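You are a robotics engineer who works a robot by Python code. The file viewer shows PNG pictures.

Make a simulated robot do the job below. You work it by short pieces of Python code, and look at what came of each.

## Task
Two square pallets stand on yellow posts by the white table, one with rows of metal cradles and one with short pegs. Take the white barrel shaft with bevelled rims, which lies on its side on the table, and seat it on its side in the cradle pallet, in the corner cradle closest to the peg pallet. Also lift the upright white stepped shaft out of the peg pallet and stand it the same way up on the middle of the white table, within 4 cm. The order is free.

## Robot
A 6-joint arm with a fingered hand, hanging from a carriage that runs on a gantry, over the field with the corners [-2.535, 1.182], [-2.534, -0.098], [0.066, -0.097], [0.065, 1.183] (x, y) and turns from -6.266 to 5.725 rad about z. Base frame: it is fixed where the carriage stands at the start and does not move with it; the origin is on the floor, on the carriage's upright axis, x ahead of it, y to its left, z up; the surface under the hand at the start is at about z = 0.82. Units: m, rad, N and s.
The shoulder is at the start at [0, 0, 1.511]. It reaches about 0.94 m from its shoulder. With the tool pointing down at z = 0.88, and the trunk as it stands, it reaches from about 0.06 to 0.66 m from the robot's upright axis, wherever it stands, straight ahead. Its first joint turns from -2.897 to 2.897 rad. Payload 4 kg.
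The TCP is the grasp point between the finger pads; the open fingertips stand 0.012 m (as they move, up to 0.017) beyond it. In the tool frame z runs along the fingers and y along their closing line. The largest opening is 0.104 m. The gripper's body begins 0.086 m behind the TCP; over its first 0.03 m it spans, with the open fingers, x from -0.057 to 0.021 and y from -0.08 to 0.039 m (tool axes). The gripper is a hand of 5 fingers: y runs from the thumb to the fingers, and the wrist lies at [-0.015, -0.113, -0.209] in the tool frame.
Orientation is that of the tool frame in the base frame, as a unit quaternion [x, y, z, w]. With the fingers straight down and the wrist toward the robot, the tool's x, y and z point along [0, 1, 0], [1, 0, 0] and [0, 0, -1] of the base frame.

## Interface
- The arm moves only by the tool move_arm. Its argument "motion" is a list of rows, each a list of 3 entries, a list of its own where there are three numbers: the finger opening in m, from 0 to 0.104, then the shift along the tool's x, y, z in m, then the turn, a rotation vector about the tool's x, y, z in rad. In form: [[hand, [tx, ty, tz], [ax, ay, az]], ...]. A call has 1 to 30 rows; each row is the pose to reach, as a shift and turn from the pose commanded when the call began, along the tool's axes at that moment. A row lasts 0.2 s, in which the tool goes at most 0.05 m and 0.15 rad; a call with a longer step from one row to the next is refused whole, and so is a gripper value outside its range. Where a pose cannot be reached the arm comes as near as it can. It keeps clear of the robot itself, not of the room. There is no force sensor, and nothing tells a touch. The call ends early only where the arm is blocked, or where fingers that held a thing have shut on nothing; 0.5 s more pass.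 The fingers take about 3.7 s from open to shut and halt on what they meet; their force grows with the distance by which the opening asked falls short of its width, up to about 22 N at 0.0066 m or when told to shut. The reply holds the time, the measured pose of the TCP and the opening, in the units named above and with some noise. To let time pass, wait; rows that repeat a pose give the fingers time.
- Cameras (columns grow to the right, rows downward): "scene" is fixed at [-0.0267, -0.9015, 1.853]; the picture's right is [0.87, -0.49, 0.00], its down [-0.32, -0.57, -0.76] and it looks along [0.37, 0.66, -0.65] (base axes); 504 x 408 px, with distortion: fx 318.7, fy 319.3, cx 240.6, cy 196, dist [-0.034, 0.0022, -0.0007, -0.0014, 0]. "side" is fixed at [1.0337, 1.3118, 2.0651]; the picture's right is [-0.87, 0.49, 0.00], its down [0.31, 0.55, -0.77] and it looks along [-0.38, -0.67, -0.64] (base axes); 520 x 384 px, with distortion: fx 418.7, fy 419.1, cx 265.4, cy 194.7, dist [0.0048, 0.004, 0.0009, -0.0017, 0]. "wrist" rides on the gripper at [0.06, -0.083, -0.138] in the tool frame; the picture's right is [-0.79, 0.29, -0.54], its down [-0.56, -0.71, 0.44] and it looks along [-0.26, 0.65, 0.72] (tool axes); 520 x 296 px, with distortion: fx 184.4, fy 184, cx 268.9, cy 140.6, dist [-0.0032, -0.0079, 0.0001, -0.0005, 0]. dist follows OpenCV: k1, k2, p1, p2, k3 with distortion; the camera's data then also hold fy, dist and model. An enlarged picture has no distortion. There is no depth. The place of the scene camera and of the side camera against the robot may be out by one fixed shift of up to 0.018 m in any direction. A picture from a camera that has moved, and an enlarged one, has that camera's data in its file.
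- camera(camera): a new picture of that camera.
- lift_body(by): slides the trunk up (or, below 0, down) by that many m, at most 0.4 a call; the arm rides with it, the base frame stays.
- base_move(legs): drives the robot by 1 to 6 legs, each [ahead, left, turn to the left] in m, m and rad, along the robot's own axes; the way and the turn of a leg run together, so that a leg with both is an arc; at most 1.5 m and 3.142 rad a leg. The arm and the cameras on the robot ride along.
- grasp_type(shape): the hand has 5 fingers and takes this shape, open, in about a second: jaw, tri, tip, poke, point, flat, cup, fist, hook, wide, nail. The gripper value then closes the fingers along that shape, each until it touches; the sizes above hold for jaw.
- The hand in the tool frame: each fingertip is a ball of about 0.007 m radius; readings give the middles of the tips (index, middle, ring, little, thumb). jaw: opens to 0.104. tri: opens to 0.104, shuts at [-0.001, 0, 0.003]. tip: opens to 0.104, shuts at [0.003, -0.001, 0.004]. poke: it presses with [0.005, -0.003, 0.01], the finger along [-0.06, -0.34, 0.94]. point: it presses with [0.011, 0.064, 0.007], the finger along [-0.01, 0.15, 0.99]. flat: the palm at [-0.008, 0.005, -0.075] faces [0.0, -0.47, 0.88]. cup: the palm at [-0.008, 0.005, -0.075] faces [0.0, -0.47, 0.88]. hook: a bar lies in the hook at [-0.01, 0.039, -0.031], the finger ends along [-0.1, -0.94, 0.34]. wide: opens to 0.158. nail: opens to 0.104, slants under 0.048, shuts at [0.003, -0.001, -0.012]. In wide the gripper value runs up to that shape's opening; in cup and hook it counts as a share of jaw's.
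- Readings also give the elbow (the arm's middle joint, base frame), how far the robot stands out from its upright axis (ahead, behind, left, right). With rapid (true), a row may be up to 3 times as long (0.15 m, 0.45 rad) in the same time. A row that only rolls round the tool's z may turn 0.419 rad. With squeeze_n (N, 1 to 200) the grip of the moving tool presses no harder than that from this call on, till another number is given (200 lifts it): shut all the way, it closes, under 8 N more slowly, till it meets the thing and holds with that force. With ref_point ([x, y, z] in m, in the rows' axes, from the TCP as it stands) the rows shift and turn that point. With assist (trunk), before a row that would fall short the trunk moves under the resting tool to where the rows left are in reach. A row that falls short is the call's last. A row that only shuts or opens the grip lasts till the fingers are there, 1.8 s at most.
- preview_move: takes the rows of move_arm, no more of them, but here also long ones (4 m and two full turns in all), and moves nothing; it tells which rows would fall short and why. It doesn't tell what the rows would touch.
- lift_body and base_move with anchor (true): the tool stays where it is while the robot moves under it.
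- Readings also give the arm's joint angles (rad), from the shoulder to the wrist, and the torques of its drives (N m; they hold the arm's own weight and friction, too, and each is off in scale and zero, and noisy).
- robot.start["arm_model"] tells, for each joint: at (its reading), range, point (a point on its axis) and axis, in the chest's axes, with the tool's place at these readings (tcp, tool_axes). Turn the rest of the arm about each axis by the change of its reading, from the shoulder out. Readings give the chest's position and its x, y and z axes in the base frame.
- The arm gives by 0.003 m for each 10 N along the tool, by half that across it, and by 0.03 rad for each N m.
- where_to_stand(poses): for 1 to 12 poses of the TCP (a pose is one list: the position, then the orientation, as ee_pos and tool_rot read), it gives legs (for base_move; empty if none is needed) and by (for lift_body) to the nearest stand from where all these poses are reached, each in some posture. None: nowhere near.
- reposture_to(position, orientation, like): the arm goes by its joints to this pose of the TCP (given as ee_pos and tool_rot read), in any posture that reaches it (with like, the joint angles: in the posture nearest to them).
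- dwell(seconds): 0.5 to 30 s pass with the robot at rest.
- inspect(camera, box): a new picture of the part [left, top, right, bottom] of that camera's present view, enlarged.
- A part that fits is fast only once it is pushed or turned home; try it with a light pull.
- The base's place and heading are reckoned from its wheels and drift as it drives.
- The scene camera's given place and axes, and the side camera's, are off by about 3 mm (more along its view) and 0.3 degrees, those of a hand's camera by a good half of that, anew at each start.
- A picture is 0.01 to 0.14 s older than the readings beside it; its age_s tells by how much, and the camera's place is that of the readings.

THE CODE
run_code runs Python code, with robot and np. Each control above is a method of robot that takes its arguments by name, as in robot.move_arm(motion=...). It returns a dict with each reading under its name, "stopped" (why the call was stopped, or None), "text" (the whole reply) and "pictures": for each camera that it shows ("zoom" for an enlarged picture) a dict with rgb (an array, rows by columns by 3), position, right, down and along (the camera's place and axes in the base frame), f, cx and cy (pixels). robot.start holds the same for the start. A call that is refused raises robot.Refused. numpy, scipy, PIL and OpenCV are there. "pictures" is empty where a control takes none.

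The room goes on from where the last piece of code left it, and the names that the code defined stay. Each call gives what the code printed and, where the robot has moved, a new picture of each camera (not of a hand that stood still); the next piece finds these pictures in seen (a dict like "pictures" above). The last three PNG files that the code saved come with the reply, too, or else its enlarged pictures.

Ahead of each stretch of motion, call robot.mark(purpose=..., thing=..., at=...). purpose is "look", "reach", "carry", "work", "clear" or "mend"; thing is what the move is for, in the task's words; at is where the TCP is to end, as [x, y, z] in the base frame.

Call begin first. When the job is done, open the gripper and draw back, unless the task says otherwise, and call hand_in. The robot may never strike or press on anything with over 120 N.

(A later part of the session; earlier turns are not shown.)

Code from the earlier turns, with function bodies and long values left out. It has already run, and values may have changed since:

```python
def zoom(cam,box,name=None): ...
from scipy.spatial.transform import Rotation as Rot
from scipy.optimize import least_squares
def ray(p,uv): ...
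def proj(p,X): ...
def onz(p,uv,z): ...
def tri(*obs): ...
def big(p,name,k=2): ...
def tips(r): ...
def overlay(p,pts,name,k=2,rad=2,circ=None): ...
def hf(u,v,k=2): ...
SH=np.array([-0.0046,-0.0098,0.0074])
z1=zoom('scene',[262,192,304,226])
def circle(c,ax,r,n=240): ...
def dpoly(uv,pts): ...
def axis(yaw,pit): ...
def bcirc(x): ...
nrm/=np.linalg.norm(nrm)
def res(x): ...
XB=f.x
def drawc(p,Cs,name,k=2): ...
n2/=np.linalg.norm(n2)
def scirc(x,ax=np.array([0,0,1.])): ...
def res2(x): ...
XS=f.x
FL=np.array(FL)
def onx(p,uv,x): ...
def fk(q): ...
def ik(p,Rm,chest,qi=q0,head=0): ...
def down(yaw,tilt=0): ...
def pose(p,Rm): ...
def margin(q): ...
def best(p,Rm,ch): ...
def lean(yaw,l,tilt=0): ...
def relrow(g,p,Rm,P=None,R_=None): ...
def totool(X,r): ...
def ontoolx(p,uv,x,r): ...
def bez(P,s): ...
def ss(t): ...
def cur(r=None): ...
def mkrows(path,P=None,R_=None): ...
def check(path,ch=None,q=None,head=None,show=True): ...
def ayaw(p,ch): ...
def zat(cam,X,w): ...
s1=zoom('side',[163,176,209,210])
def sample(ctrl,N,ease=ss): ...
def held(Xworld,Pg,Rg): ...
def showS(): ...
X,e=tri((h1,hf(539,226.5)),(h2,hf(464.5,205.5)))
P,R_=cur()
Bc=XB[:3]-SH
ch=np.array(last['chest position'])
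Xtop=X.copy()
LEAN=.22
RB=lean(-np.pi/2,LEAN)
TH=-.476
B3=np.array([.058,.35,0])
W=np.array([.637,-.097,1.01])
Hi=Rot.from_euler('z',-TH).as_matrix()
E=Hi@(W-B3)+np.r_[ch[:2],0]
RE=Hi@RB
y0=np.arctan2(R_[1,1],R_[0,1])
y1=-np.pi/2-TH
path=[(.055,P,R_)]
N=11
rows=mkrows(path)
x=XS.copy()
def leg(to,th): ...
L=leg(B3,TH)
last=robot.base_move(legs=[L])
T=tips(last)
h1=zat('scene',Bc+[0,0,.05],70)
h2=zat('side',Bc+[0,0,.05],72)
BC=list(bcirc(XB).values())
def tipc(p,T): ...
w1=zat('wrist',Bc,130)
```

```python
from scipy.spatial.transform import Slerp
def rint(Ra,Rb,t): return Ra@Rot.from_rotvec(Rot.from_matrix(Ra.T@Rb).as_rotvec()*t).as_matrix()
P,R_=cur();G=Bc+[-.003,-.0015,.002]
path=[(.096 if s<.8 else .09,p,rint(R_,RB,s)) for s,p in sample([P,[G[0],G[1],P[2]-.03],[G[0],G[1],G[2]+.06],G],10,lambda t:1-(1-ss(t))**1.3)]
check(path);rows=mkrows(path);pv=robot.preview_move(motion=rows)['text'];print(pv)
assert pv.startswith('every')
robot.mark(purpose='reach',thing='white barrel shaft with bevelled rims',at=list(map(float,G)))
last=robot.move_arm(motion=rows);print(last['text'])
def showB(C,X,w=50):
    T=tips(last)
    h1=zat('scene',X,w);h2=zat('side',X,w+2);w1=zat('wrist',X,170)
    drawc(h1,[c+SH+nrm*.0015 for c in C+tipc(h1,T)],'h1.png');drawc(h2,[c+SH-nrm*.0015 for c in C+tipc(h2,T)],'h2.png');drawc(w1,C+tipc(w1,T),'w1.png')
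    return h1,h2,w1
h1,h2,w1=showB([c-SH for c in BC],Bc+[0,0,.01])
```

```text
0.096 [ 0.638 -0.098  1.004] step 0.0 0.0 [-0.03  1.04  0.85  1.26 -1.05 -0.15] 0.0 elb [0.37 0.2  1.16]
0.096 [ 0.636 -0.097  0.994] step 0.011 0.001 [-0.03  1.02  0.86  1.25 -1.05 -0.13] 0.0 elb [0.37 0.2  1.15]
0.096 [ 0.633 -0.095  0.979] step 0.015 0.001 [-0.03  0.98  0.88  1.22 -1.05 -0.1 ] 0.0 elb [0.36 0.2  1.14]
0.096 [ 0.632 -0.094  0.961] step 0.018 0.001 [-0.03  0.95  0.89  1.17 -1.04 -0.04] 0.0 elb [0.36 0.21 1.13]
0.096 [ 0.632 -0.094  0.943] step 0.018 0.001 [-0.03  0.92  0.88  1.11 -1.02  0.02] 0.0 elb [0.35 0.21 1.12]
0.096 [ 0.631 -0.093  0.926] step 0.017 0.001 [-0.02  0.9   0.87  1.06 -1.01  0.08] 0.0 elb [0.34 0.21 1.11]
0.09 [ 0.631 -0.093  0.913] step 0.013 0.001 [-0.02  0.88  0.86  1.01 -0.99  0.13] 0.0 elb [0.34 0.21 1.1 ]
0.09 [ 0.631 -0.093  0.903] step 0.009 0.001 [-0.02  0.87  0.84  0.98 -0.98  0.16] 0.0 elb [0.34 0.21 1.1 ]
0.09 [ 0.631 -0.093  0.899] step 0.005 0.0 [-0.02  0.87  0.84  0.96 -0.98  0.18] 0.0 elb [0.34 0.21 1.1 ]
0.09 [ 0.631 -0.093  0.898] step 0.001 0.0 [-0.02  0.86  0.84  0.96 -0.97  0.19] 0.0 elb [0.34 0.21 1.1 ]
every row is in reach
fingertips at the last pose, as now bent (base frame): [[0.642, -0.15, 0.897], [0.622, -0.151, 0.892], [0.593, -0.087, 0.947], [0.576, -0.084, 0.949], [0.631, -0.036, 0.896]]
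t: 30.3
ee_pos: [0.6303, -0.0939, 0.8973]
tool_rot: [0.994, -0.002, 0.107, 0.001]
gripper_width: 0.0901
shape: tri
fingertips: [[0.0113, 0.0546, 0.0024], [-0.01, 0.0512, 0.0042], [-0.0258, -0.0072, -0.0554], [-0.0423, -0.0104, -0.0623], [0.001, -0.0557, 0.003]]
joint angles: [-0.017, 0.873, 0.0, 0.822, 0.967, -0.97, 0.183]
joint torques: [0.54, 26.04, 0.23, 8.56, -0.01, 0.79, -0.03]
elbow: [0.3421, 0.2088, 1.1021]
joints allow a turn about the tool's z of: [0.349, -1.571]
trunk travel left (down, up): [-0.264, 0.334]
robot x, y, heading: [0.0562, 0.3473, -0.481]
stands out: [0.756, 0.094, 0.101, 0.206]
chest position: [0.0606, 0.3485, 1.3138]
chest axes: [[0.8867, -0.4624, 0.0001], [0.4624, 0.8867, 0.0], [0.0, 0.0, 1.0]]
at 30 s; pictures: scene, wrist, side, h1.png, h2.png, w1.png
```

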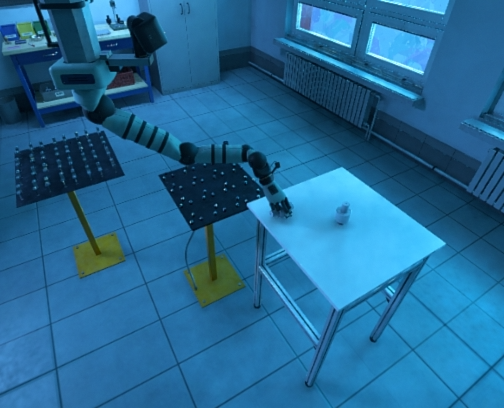

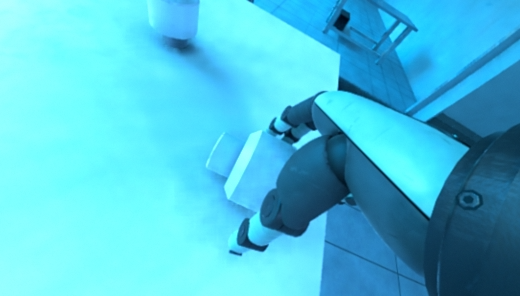

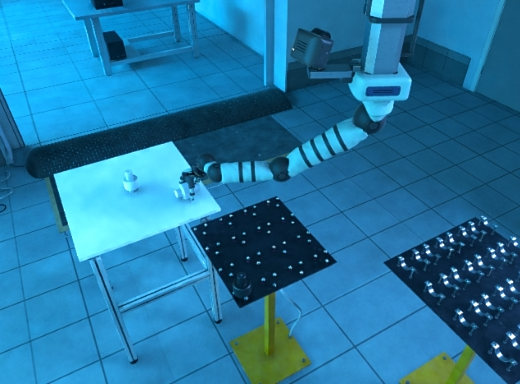

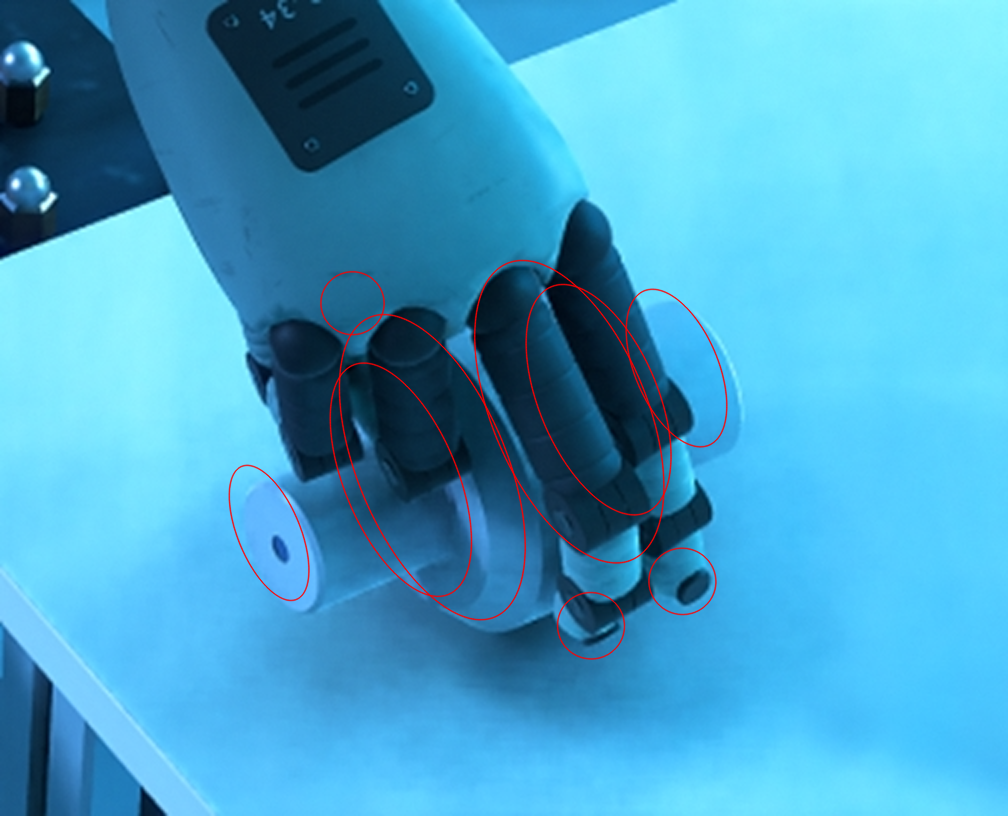

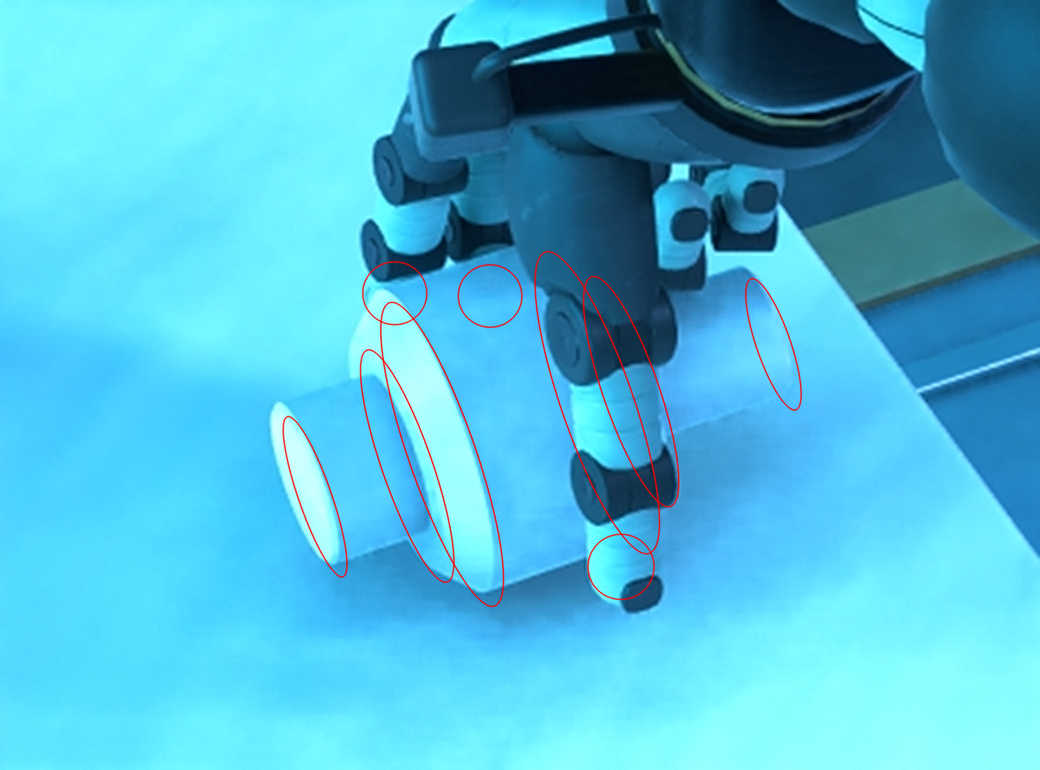

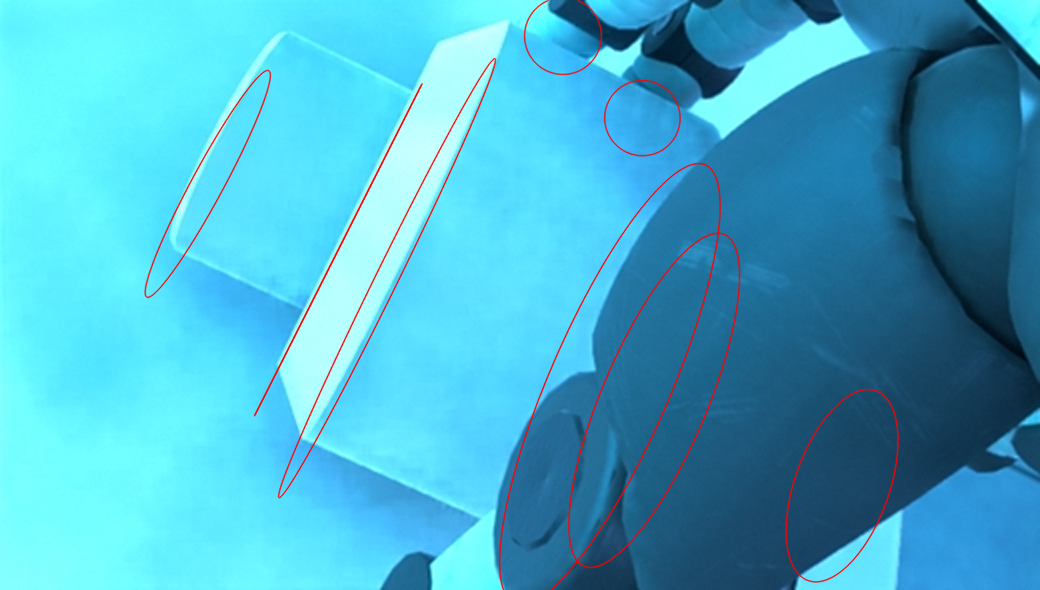

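```python
dot0=onz(z1,hf(196,509),XB[2]);dot1=onz(h1,hf(280,548.5),XB[2]);print(dot1-dot0)
print(onz(h2,hf(486,592),XB[2]-.022)-onz(s1,hf(511,544),XB[2]-.022))
a=zat('scene',Bc+[-.015,0,.02],32);b=zat('side',Bc+[-.015,0,.02],34);w=zoom('wrist',[190,100,350,240])
big(a,'h1.png');big(b,'h2.png');big(w,'w1.png')
```

```text
[ 0.0002 -0.0054  0.    ]
[-0.0005 -0.0051  0.    ]
at 30 s; pictures: h1.png, h2.png, w1.png
```

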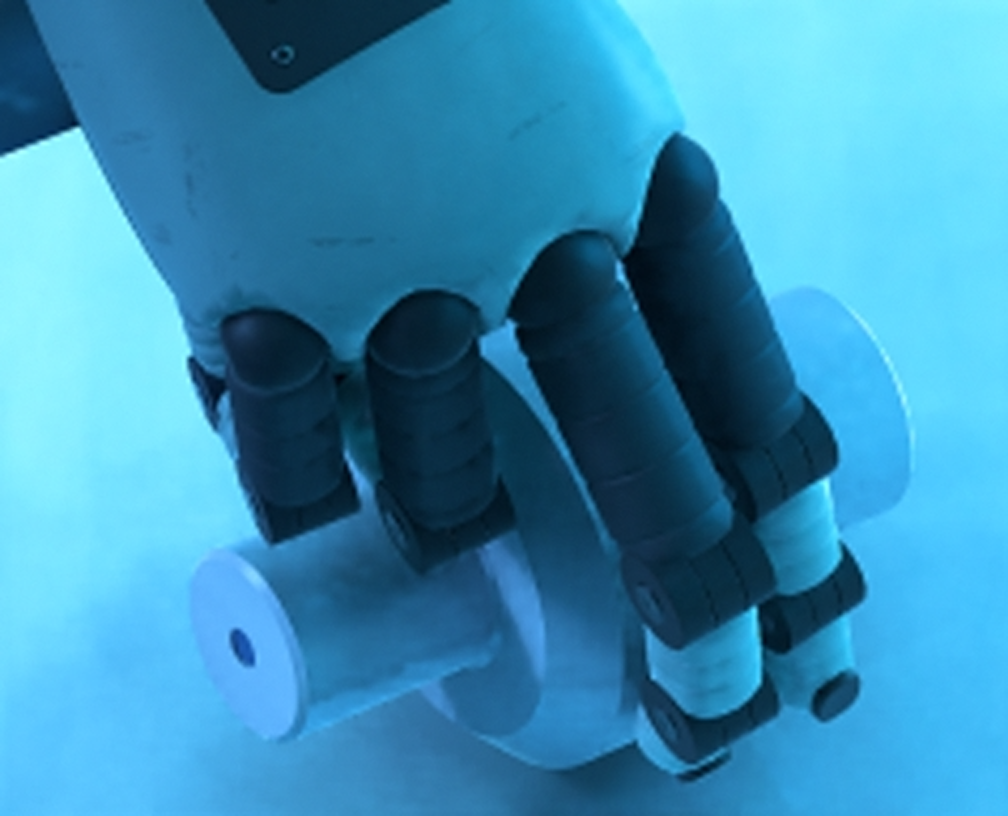

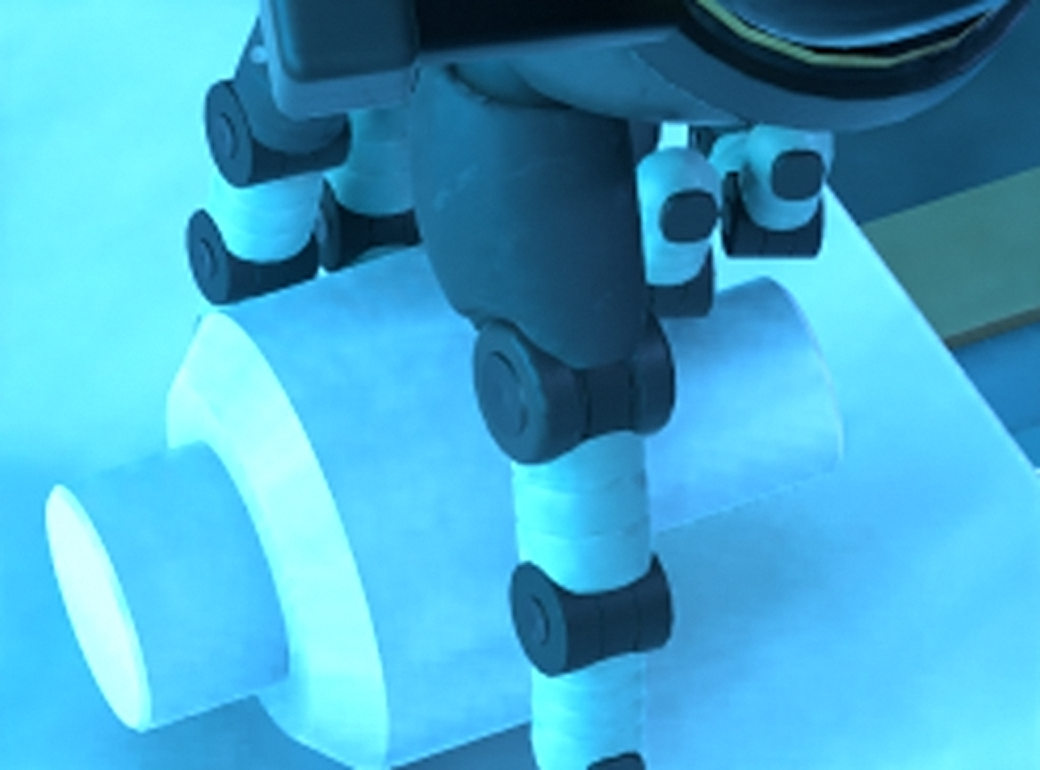

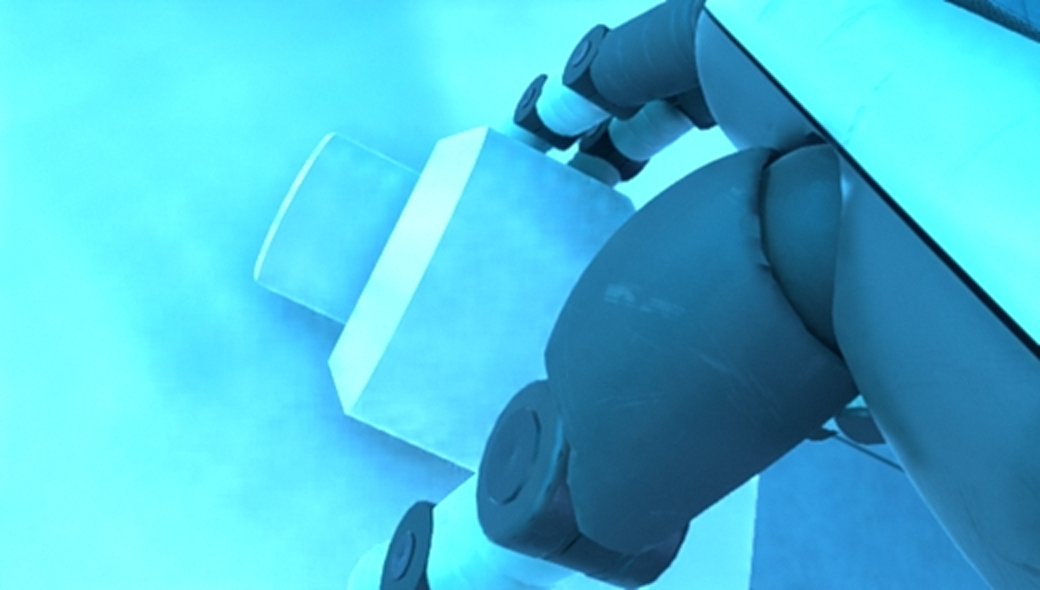

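```python
Bc2=Bc+[0,-.0053,0];CB=[c-SH+[0,-.0053,0] for c in BC]
robot.mark(purpose='reach',thing='white barrel shaft with bevelled rims',at=[.6303,-.098,.898])
last=robot.move_arm(motion=[[.084,[0,.0025,-.0004],[0,0,0]],[.078,[0,.004,-.0007],[0,0,0]],[.058,[0,.004,-.0007],[0,0,0]]]);print(last['text'])
h1,h2,w1=showB(CB,Bc2+[0,0,.01])
```

```text
t: 32.5
ee_pos: [0.6312, -0.0979, 0.8991]
tool_rot: [0.994, -0.002, 0.107, 0.0]
gripper_width: 0.0623
shape: tri
fingertips: [[0.0093, 0.0396, 0.005], [-0.0098, 0.0396, 0.004], [-0.0262, -0.0079, -0.06], [-0.0419, -0.01, -0.0677], [0.0002, -0.0387, 0.0022]]
joint angles: [-0.01, 0.876, 0.0, 0.815, 0.956, -0.969, 0.19]
joint torques: [0.85, 26.1, -0.04, 7.9, -0.07, 0.82, 0.04]
elbow: [0.3407, 0.2072, 1.0982]
joints allow a turn about the tool's z of: [0.349, -1.571]
trunk travel left (down, up): [-0.264, 0.334]
robot x, y, heading: [0.0562, 0.3473, -0.481]
stands out: [0.751, 0.094, 0.101, 0.205]
chest position: [0.0606, 0.3485, 1.3139]
chest axes: [[0.8867, -0.4624, 0.0001], [0.4624, 0.8867, 0.0], [-0.0001, 0.0, 1.0]]
at 33 s; pictures: scene, wrist, side, h1.png, h2.png, w1.png
```

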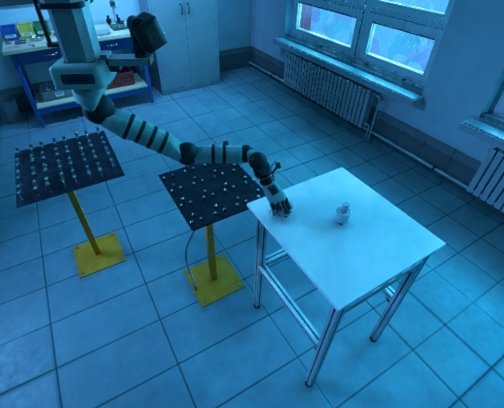

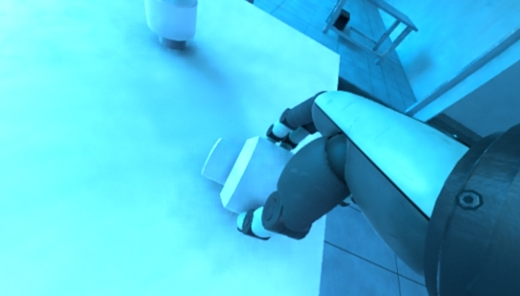

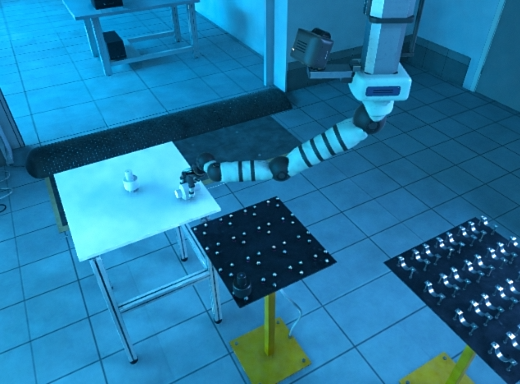

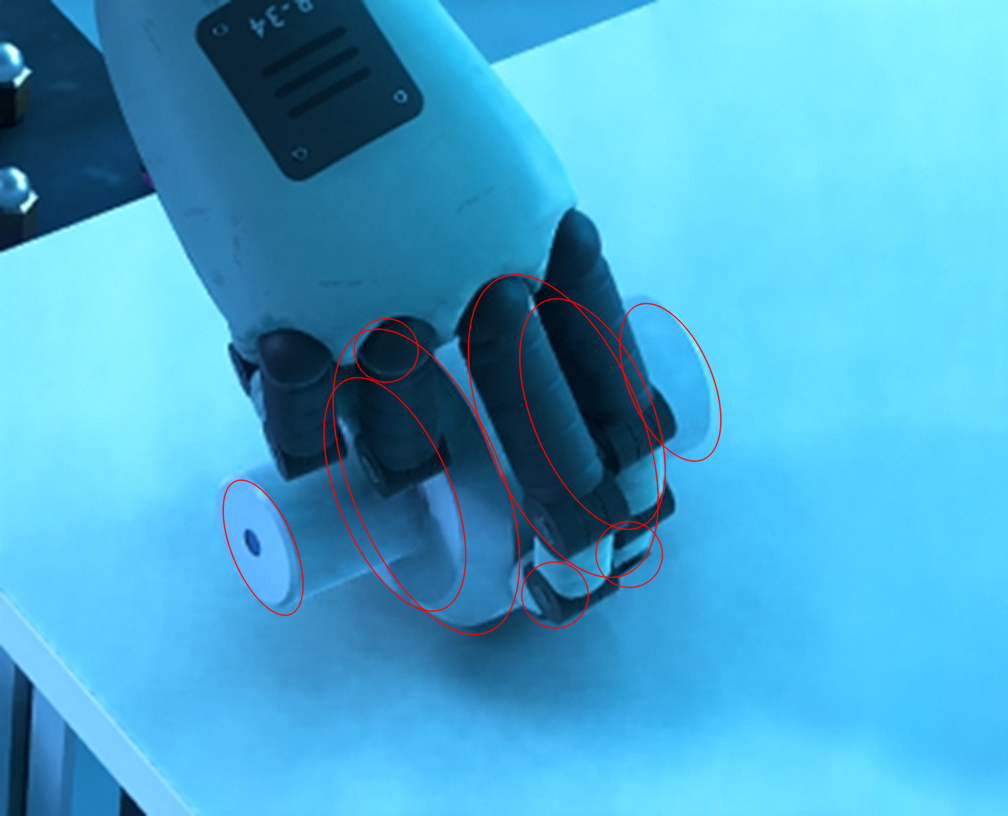

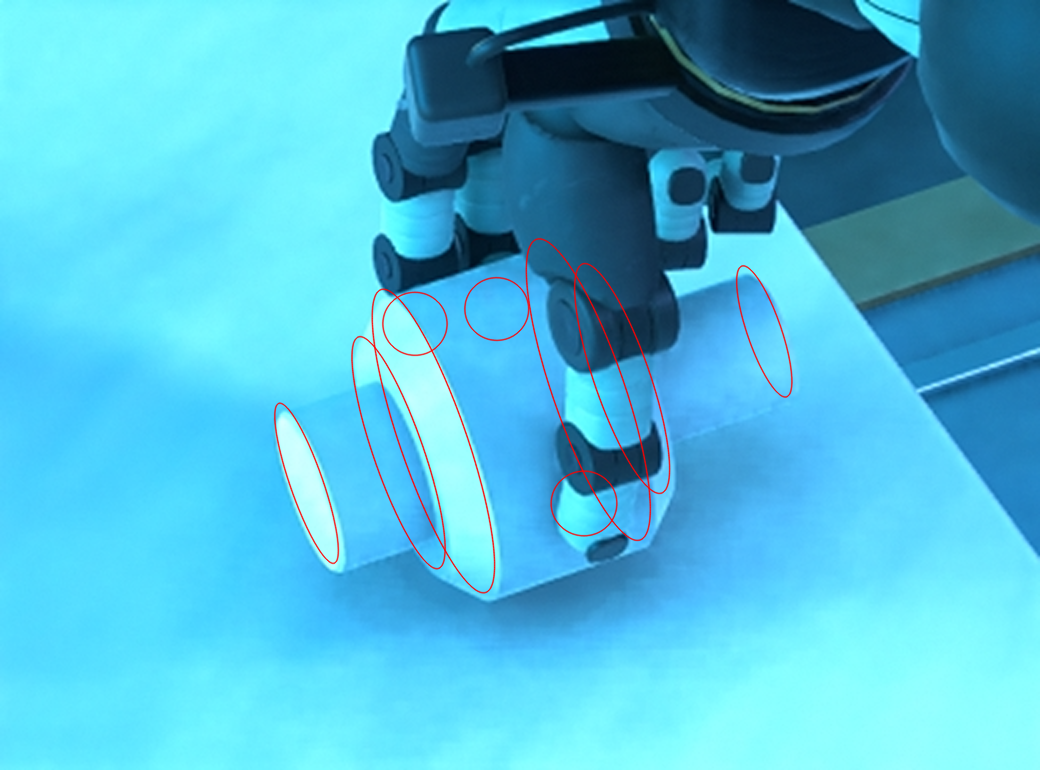

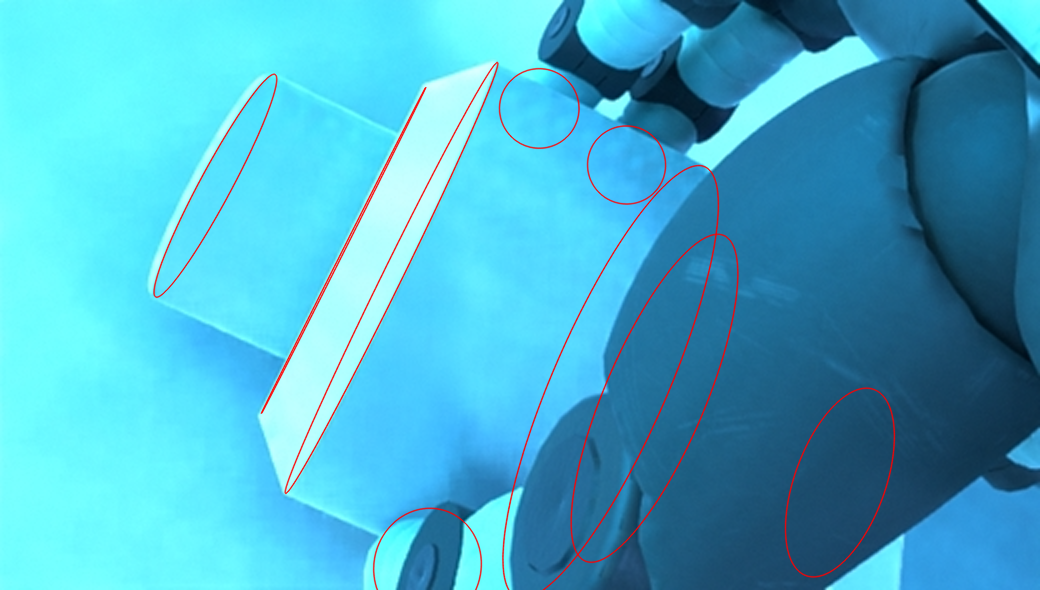

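```python
Pg,Rg=cur();wref=w1
dB=onz(h1,hf(252.5,543),XB[2])-dot0;print(dB)
Bg=Bc+dB;CB=[c-SH+dB for c in BC]
Cc=np.array([(FL[[1,3,5],0].mean()+FL[[6,8,10],0].mean())/2,.6654,.8712])-SH;print('cradle',Cc)
E=Pg+[-.015,.018,.055]
path=[(.058,p,Rg) for s,p in sample([Pg,Pg+[0,0,.045],E],6)]
check(path)
robot.mark(purpose='carry',thing='white barrel shaft with bevelled rims',at=list(map(float,Cc+Pg-Bg)))
last=robot.move_arm(motion=mkrows(path));print(last['text'])
h1,h2,w1=showB([held(c,Pg,Rg) for c in CB],held(Bg,Pg,Rg)[0]+[0,0,.01])
```

```text
[-0.0003 -0.0032  0.    ]
cradle [0.032  0.6752 0.8638]
0.058 [ 0.631 -0.098  0.904] step 0.0 0.0 [-0.01  0.88  0.82  0.97 -0.98  0.17] 0.0 elb [0.34 0.21 1.1 ]
0.058 [ 0.631 -0.097  0.915] step 0.012 0.0 [-0.01  0.89  0.84  1.01 -0.99  0.13] 0.0 elb [0.34 0.21 1.11]
0.058 [ 0.629 -0.095  0.93 ] step 0.015 0.0 [-0.02  0.9   0.87  1.08 -1.02  0.05] 0.0 elb [0.35 0.21 1.11]
0.058 [ 0.624 -0.09   0.944] step 0.015 0.0 [-0.03  0.9   0.92  1.17 -1.04 -0.04] 0.0 elb [0.35 0.21 1.11]
0.058 [ 0.619 -0.083  0.952] step 0.012 0.0 [-0.04  0.9   0.97  1.24 -1.05 -0.12] 0.0 elb [0.35 0.21 1.11]
0.058 [ 0.616 -0.08   0.954] step 0.005 0.0 [-0.04  0.89  0.99  1.28 -1.05 -0.15] 0.0 elb [0.35 0.21 1.11]
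t: 35.0
ee_pos: [0.6145, -0.0811, 0.954]
tool_rot: [0.994, -0.002, 0.107, 0.0]
gripper_width: 0.0635
shape: tri
fingertips: [[0.0093, 0.0396, 0.005], [-0.0098, 0.0396, 0.004], [-0.0266, -0.0041, -0.067], [-0.0425, -0.0067, -0.0711], [-0.0002, -0.0406, 0.003]]
joint angles: [-0.042, 0.892, 0.0, 0.997, 1.276, -1.051, -0.15]
joint torques: [0.42, 28.55, 0.29, 8.79, -0.67, 1.02, 0.11]
elbow: [0.344, 0.2149, 1.1068]
joints allow a turn about the tool's z of: [0.524, -0.524]
trunk travel left (down, up): [-0.264, 0.334]
robot x, y, heading: [0.0562, 0.3473, -0.481]
stands out: [0.729, 0.094, 0.101, 0.198]
chest position: [0.0604, 0.3486, 1.3139]
chest axes: [[0.8867, -0.4624, -0.0002], [0.4624, 0.8867, 0.0], [0.0002, -0.0001, 1.0]]
at 35 s; pictures: scene, wrist, side, h1.png, h2.png, w1.png
```

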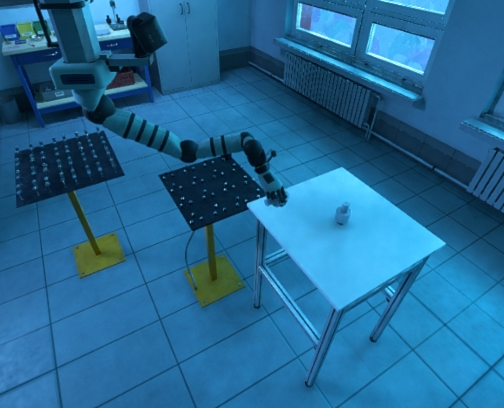

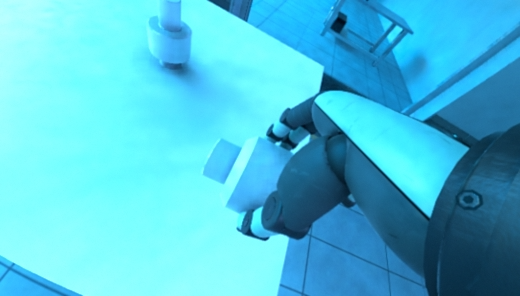

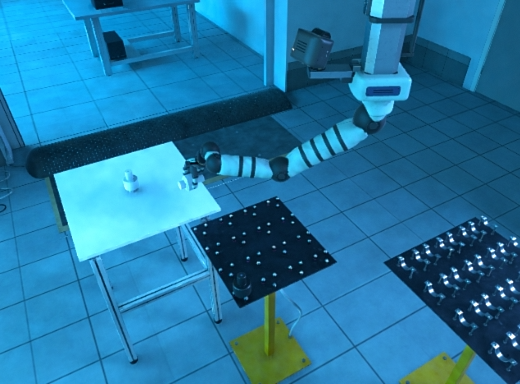

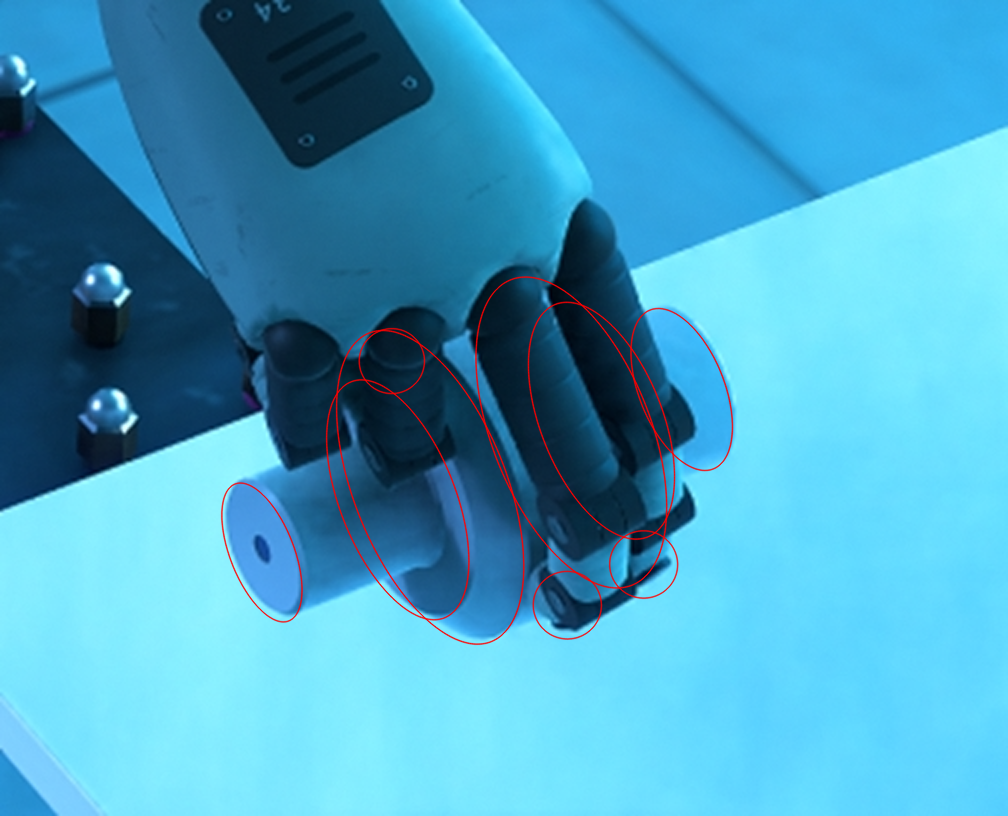

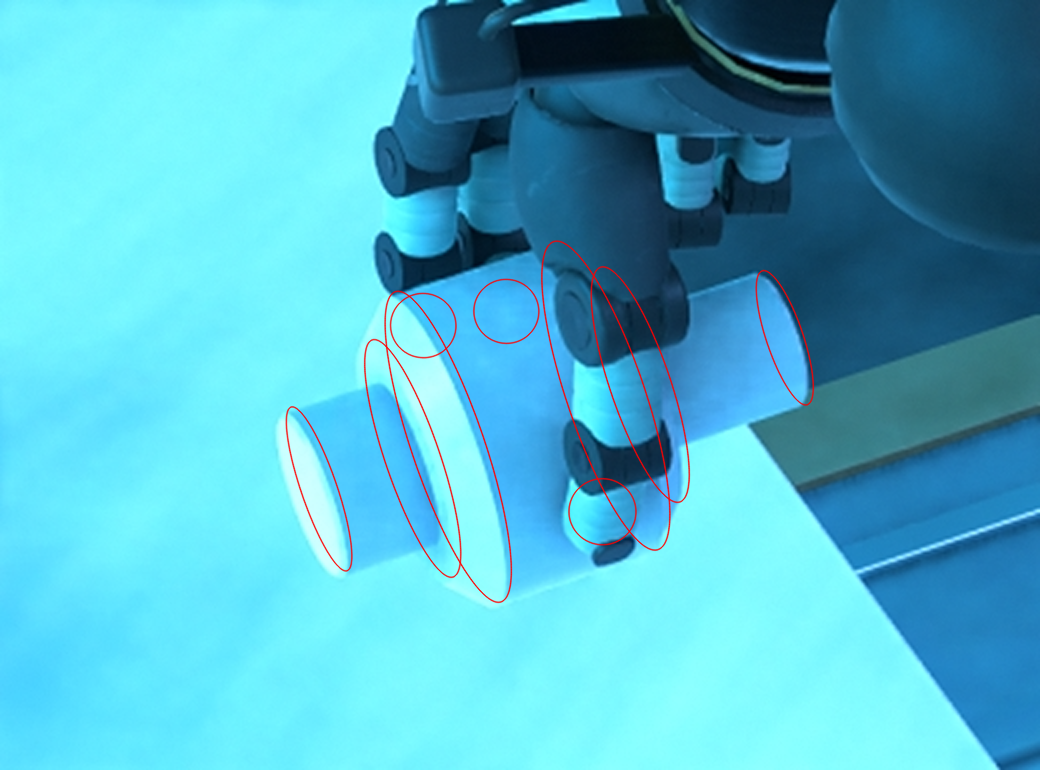

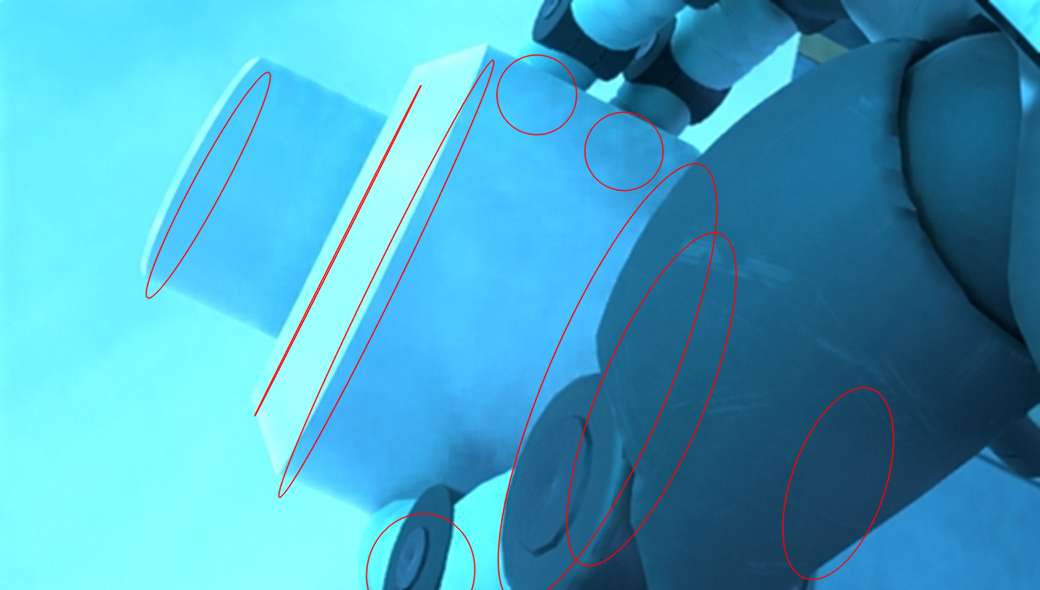

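```python
Bn=held(Bg,Pg,Rg)[0];to=np.array(last['chest position'])[:2]+(Cc-Bn)[:2];L=leg(to,0.);print(to,L)
last=robot.base_move(legs=[L]);print(last['text'])
Bn=held(Bg,Pg,Rg)[0];print(Bn-Cc)
h1,h2,w1=showB([held(c,Pg,Rg) for c in CB],(Bn+Cc)/2,60)
```

```text
[-0.5249  1.1021] [-0.8674083797210521, 0.3974540606400859, 0.0]
t: 40.6
ee_pos: [0.0322, 0.6738, 0.9535]
tool_rot: [0.994, 0.001, 0.109, 0.003]
gripper_width: 0.0629
shape: tri
fingertips: [[0.0093, 0.0396, 0.005], [-0.01, 0.0391, 0.0032], [-0.0266, -0.0041, -0.067], [-0.0425, -0.0067, -0.0711], [-0.0002, -0.0406, 0.003]]
joint angles: [-0.042, 0.885, 0.0, 1.007, 1.271, -1.049, -0.143]
joint torques: [0.52, 28.31, 0.26, 9.04, -0.61, 1.06, 0.09]
elbow: [-0.2384, 0.9659, 1.1067]
trunk travel left (down, up): [-0.264, 0.334]
robot x, y, heading: [-0.5221, 1.0959, -0.477]
stands out: [0.73, 0.094, 0.101, 0.198]
chest position: [-0.524, 1.0998, 1.3135]
chest axes: [[0.8886, -0.4587, -0.0002], [0.4587, 0.8886, 0.0], [0.0002, -0.0002, 1.0]]
[0.003  0.0014 0.0862]
at 41 s; pictures: scene, wrist, side, h1.png, h2.png, w1.png
```

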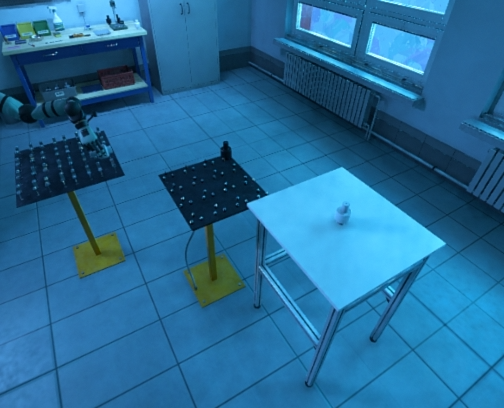

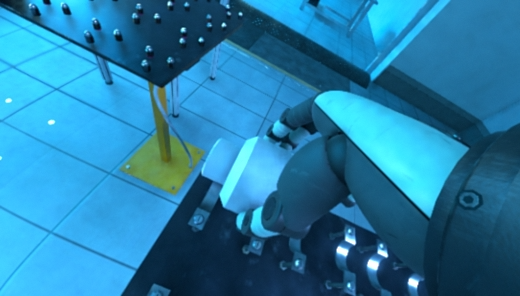

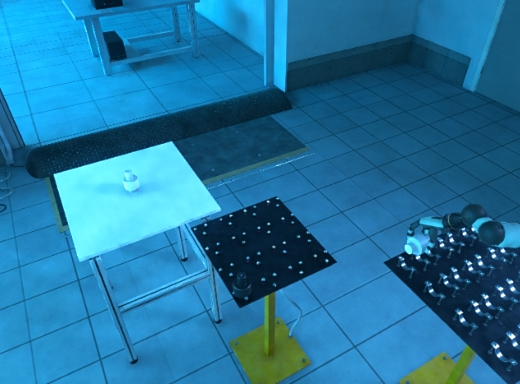

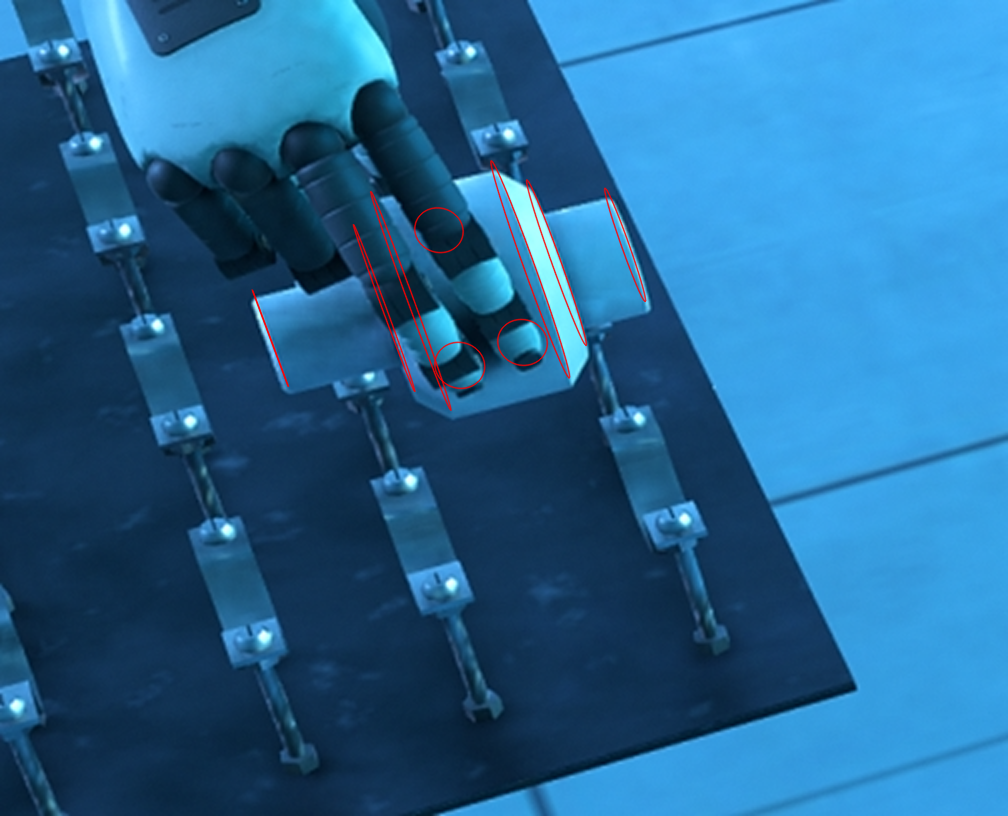

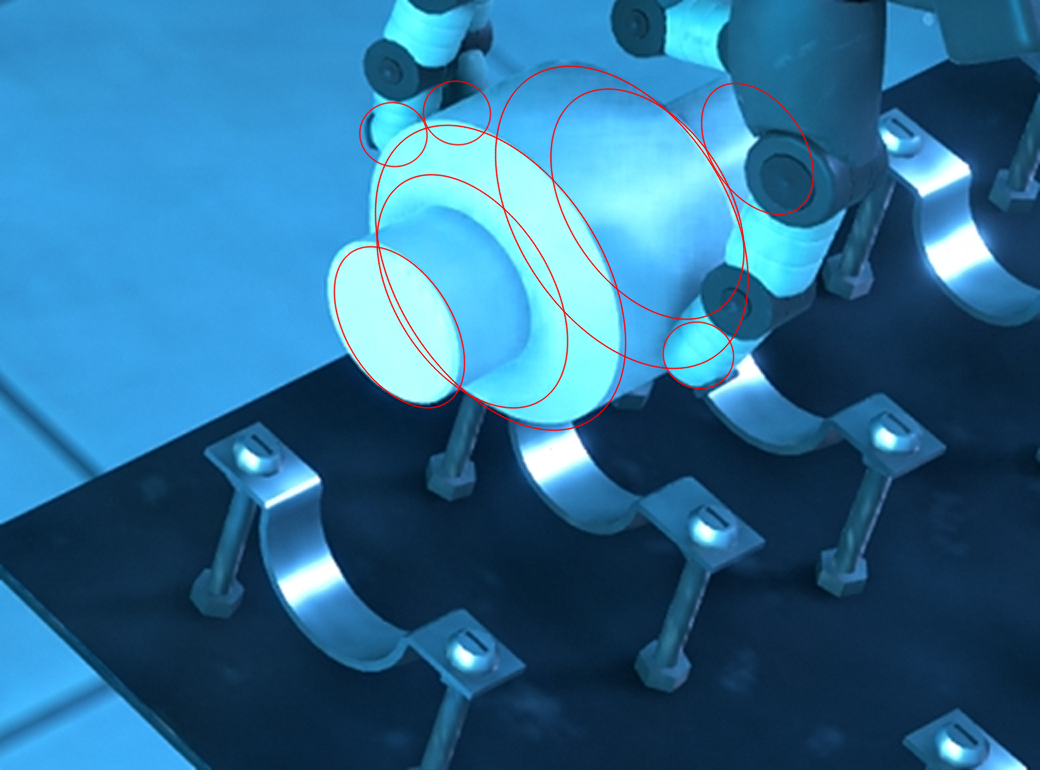

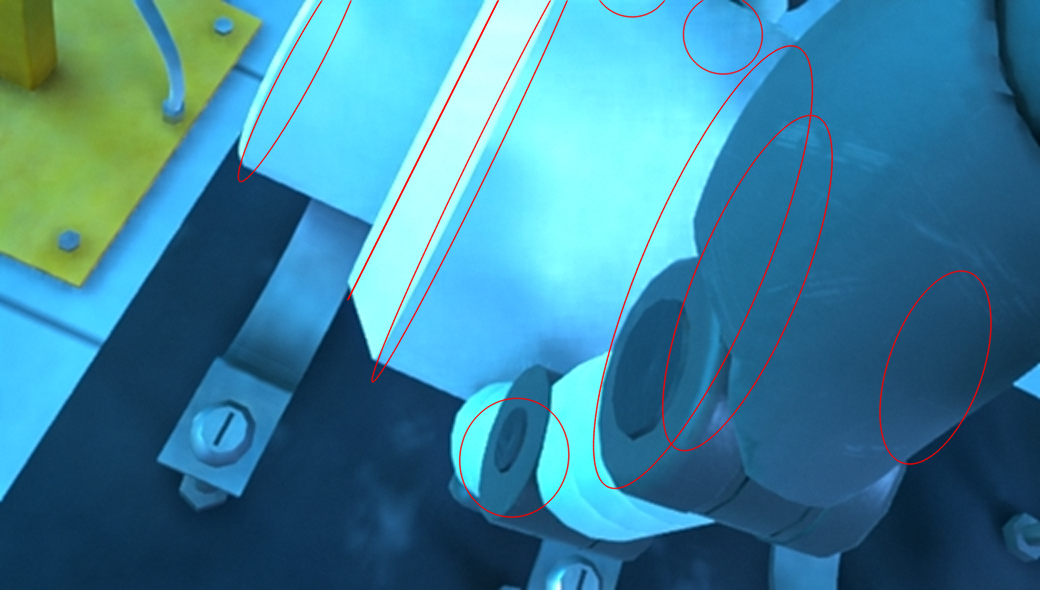

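```python
a=zat('scene',Bn,38);b=zat('side',Bn,42);big(a,'h1.png');big(b,'h2.png')
print(tri((h1,hf(707,535)),(h2,hf(205,452))),FL[0])
```

```text
(array([0.0715, 0.6243, 0.8736]), [0.0004575846140396153, 0.0004575846140396234]) [0.0714 0.6244 0.8737]
at 41 s; pictures: h1.png, h2.png
```

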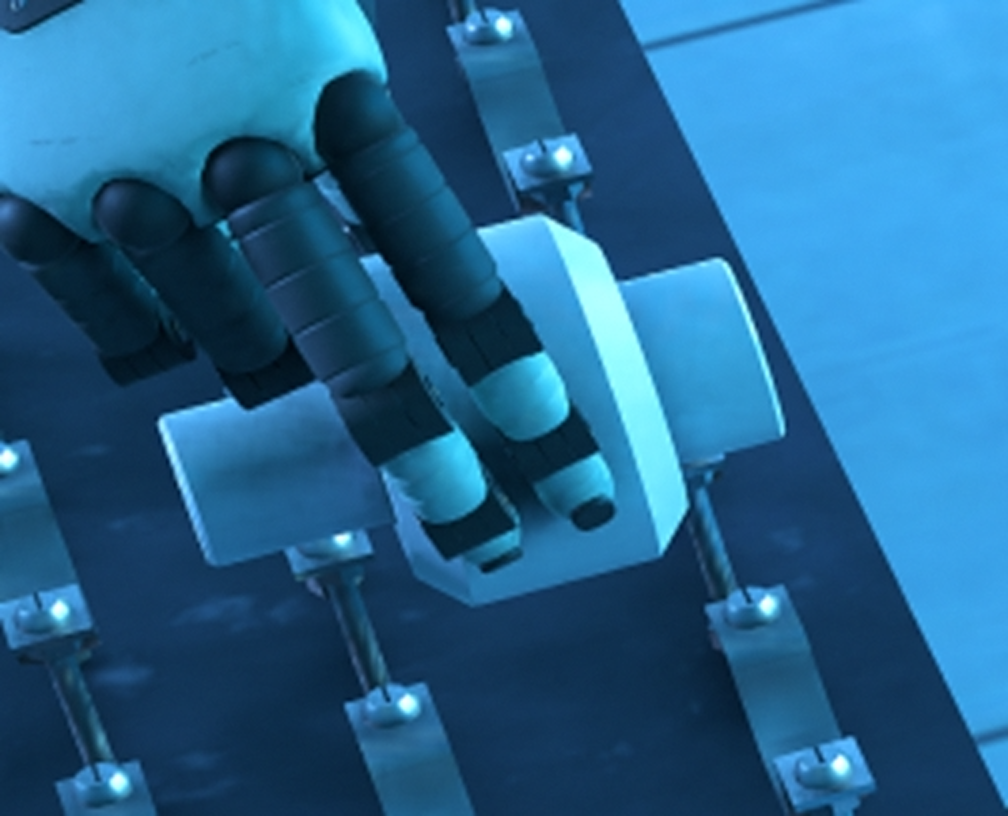

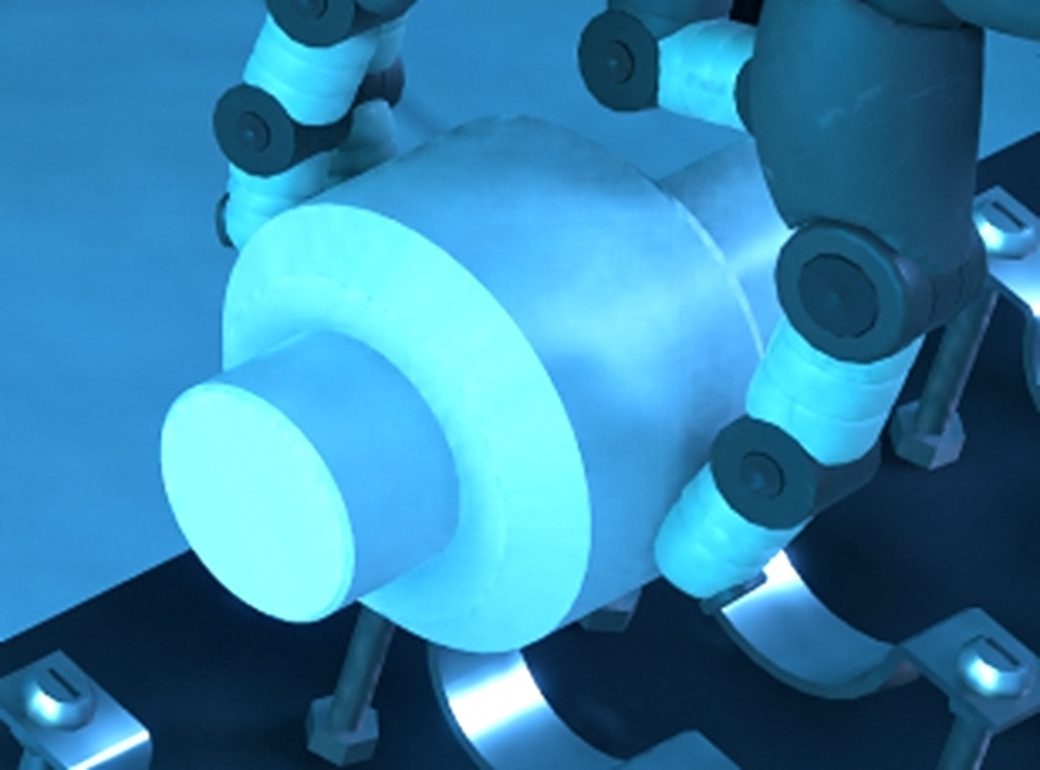

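```python
def fitB(ob,sil,c0):
    def rs(u):
        x=XB.copy();x[:5]=u;C=bcirc(x);r=[]
        for p,k,pts in ob: r+=dpoly(proj(p,C[k]),np.array([hf(*q) for q in pts]))
        for p,k,q,sg in sil:   # silhouette corners in the edge-on view
            uv=proj(p,C[k]);d=proj(p,u[:3]+.01*axis(u[3],u[4]))[0]-proj(p,u[:3])[0];n=np.array([-d[1],d[0]])*sg
            w=(uv@n)/np.linalg.norm(n);w=np.exp((w-w.max())/.05);r+=list(1.5*((w@uv)/w.sum()-hf(*q)))
        return r
    f=least_squares(rs,np.r_[c0,0,0],x_scale=[.01,.01,.01,.2,.2]);print(f.x,np.std(f.fun));return f.x
ob=[(b,'B',[(224,330),(240,255),(280,213),(330,203),(400,226),(480,288),(545,370),(583,460),(591,530),(575,600),(540,640),(490,652),(420,637)]),
(b,'A',[(515,115),(590,138),(660,187),(720,262),(755,340)]),
(b,'k',[(215,381),(270,405),(325,465),(354,545),(345,600)])]
sil=[(a,'B',(545,215),-1),(a,'B',(661,556),1),(a,'A',(473,606),1),(a,'D',(597,244),-1),(a,'D',(688,503),1),(a,'C',(415,577),1),(a,'k',(718,257),-1),(a,'k',(780,438),1),(a,'t',(163,414),-1),(a,'t',(216,566),1)]
u=fitB(ob,sil,Bn+SH);print('to go',Cc+SH-u[:3])
x=XB.copy();x[:5]=u
drawc(a,list(bcirc(x).values()),'h1.png');drawc(b,list(bcirc(x).values()),'h2.png');
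```

```text
[ 0.0292  0.6632  0.9558  0.0061 -0.0136] 1.2682977677161342
to go [-0.0018  0.0022 -0.0846]
at 41 s; pictures: h1.png, h2.png
```

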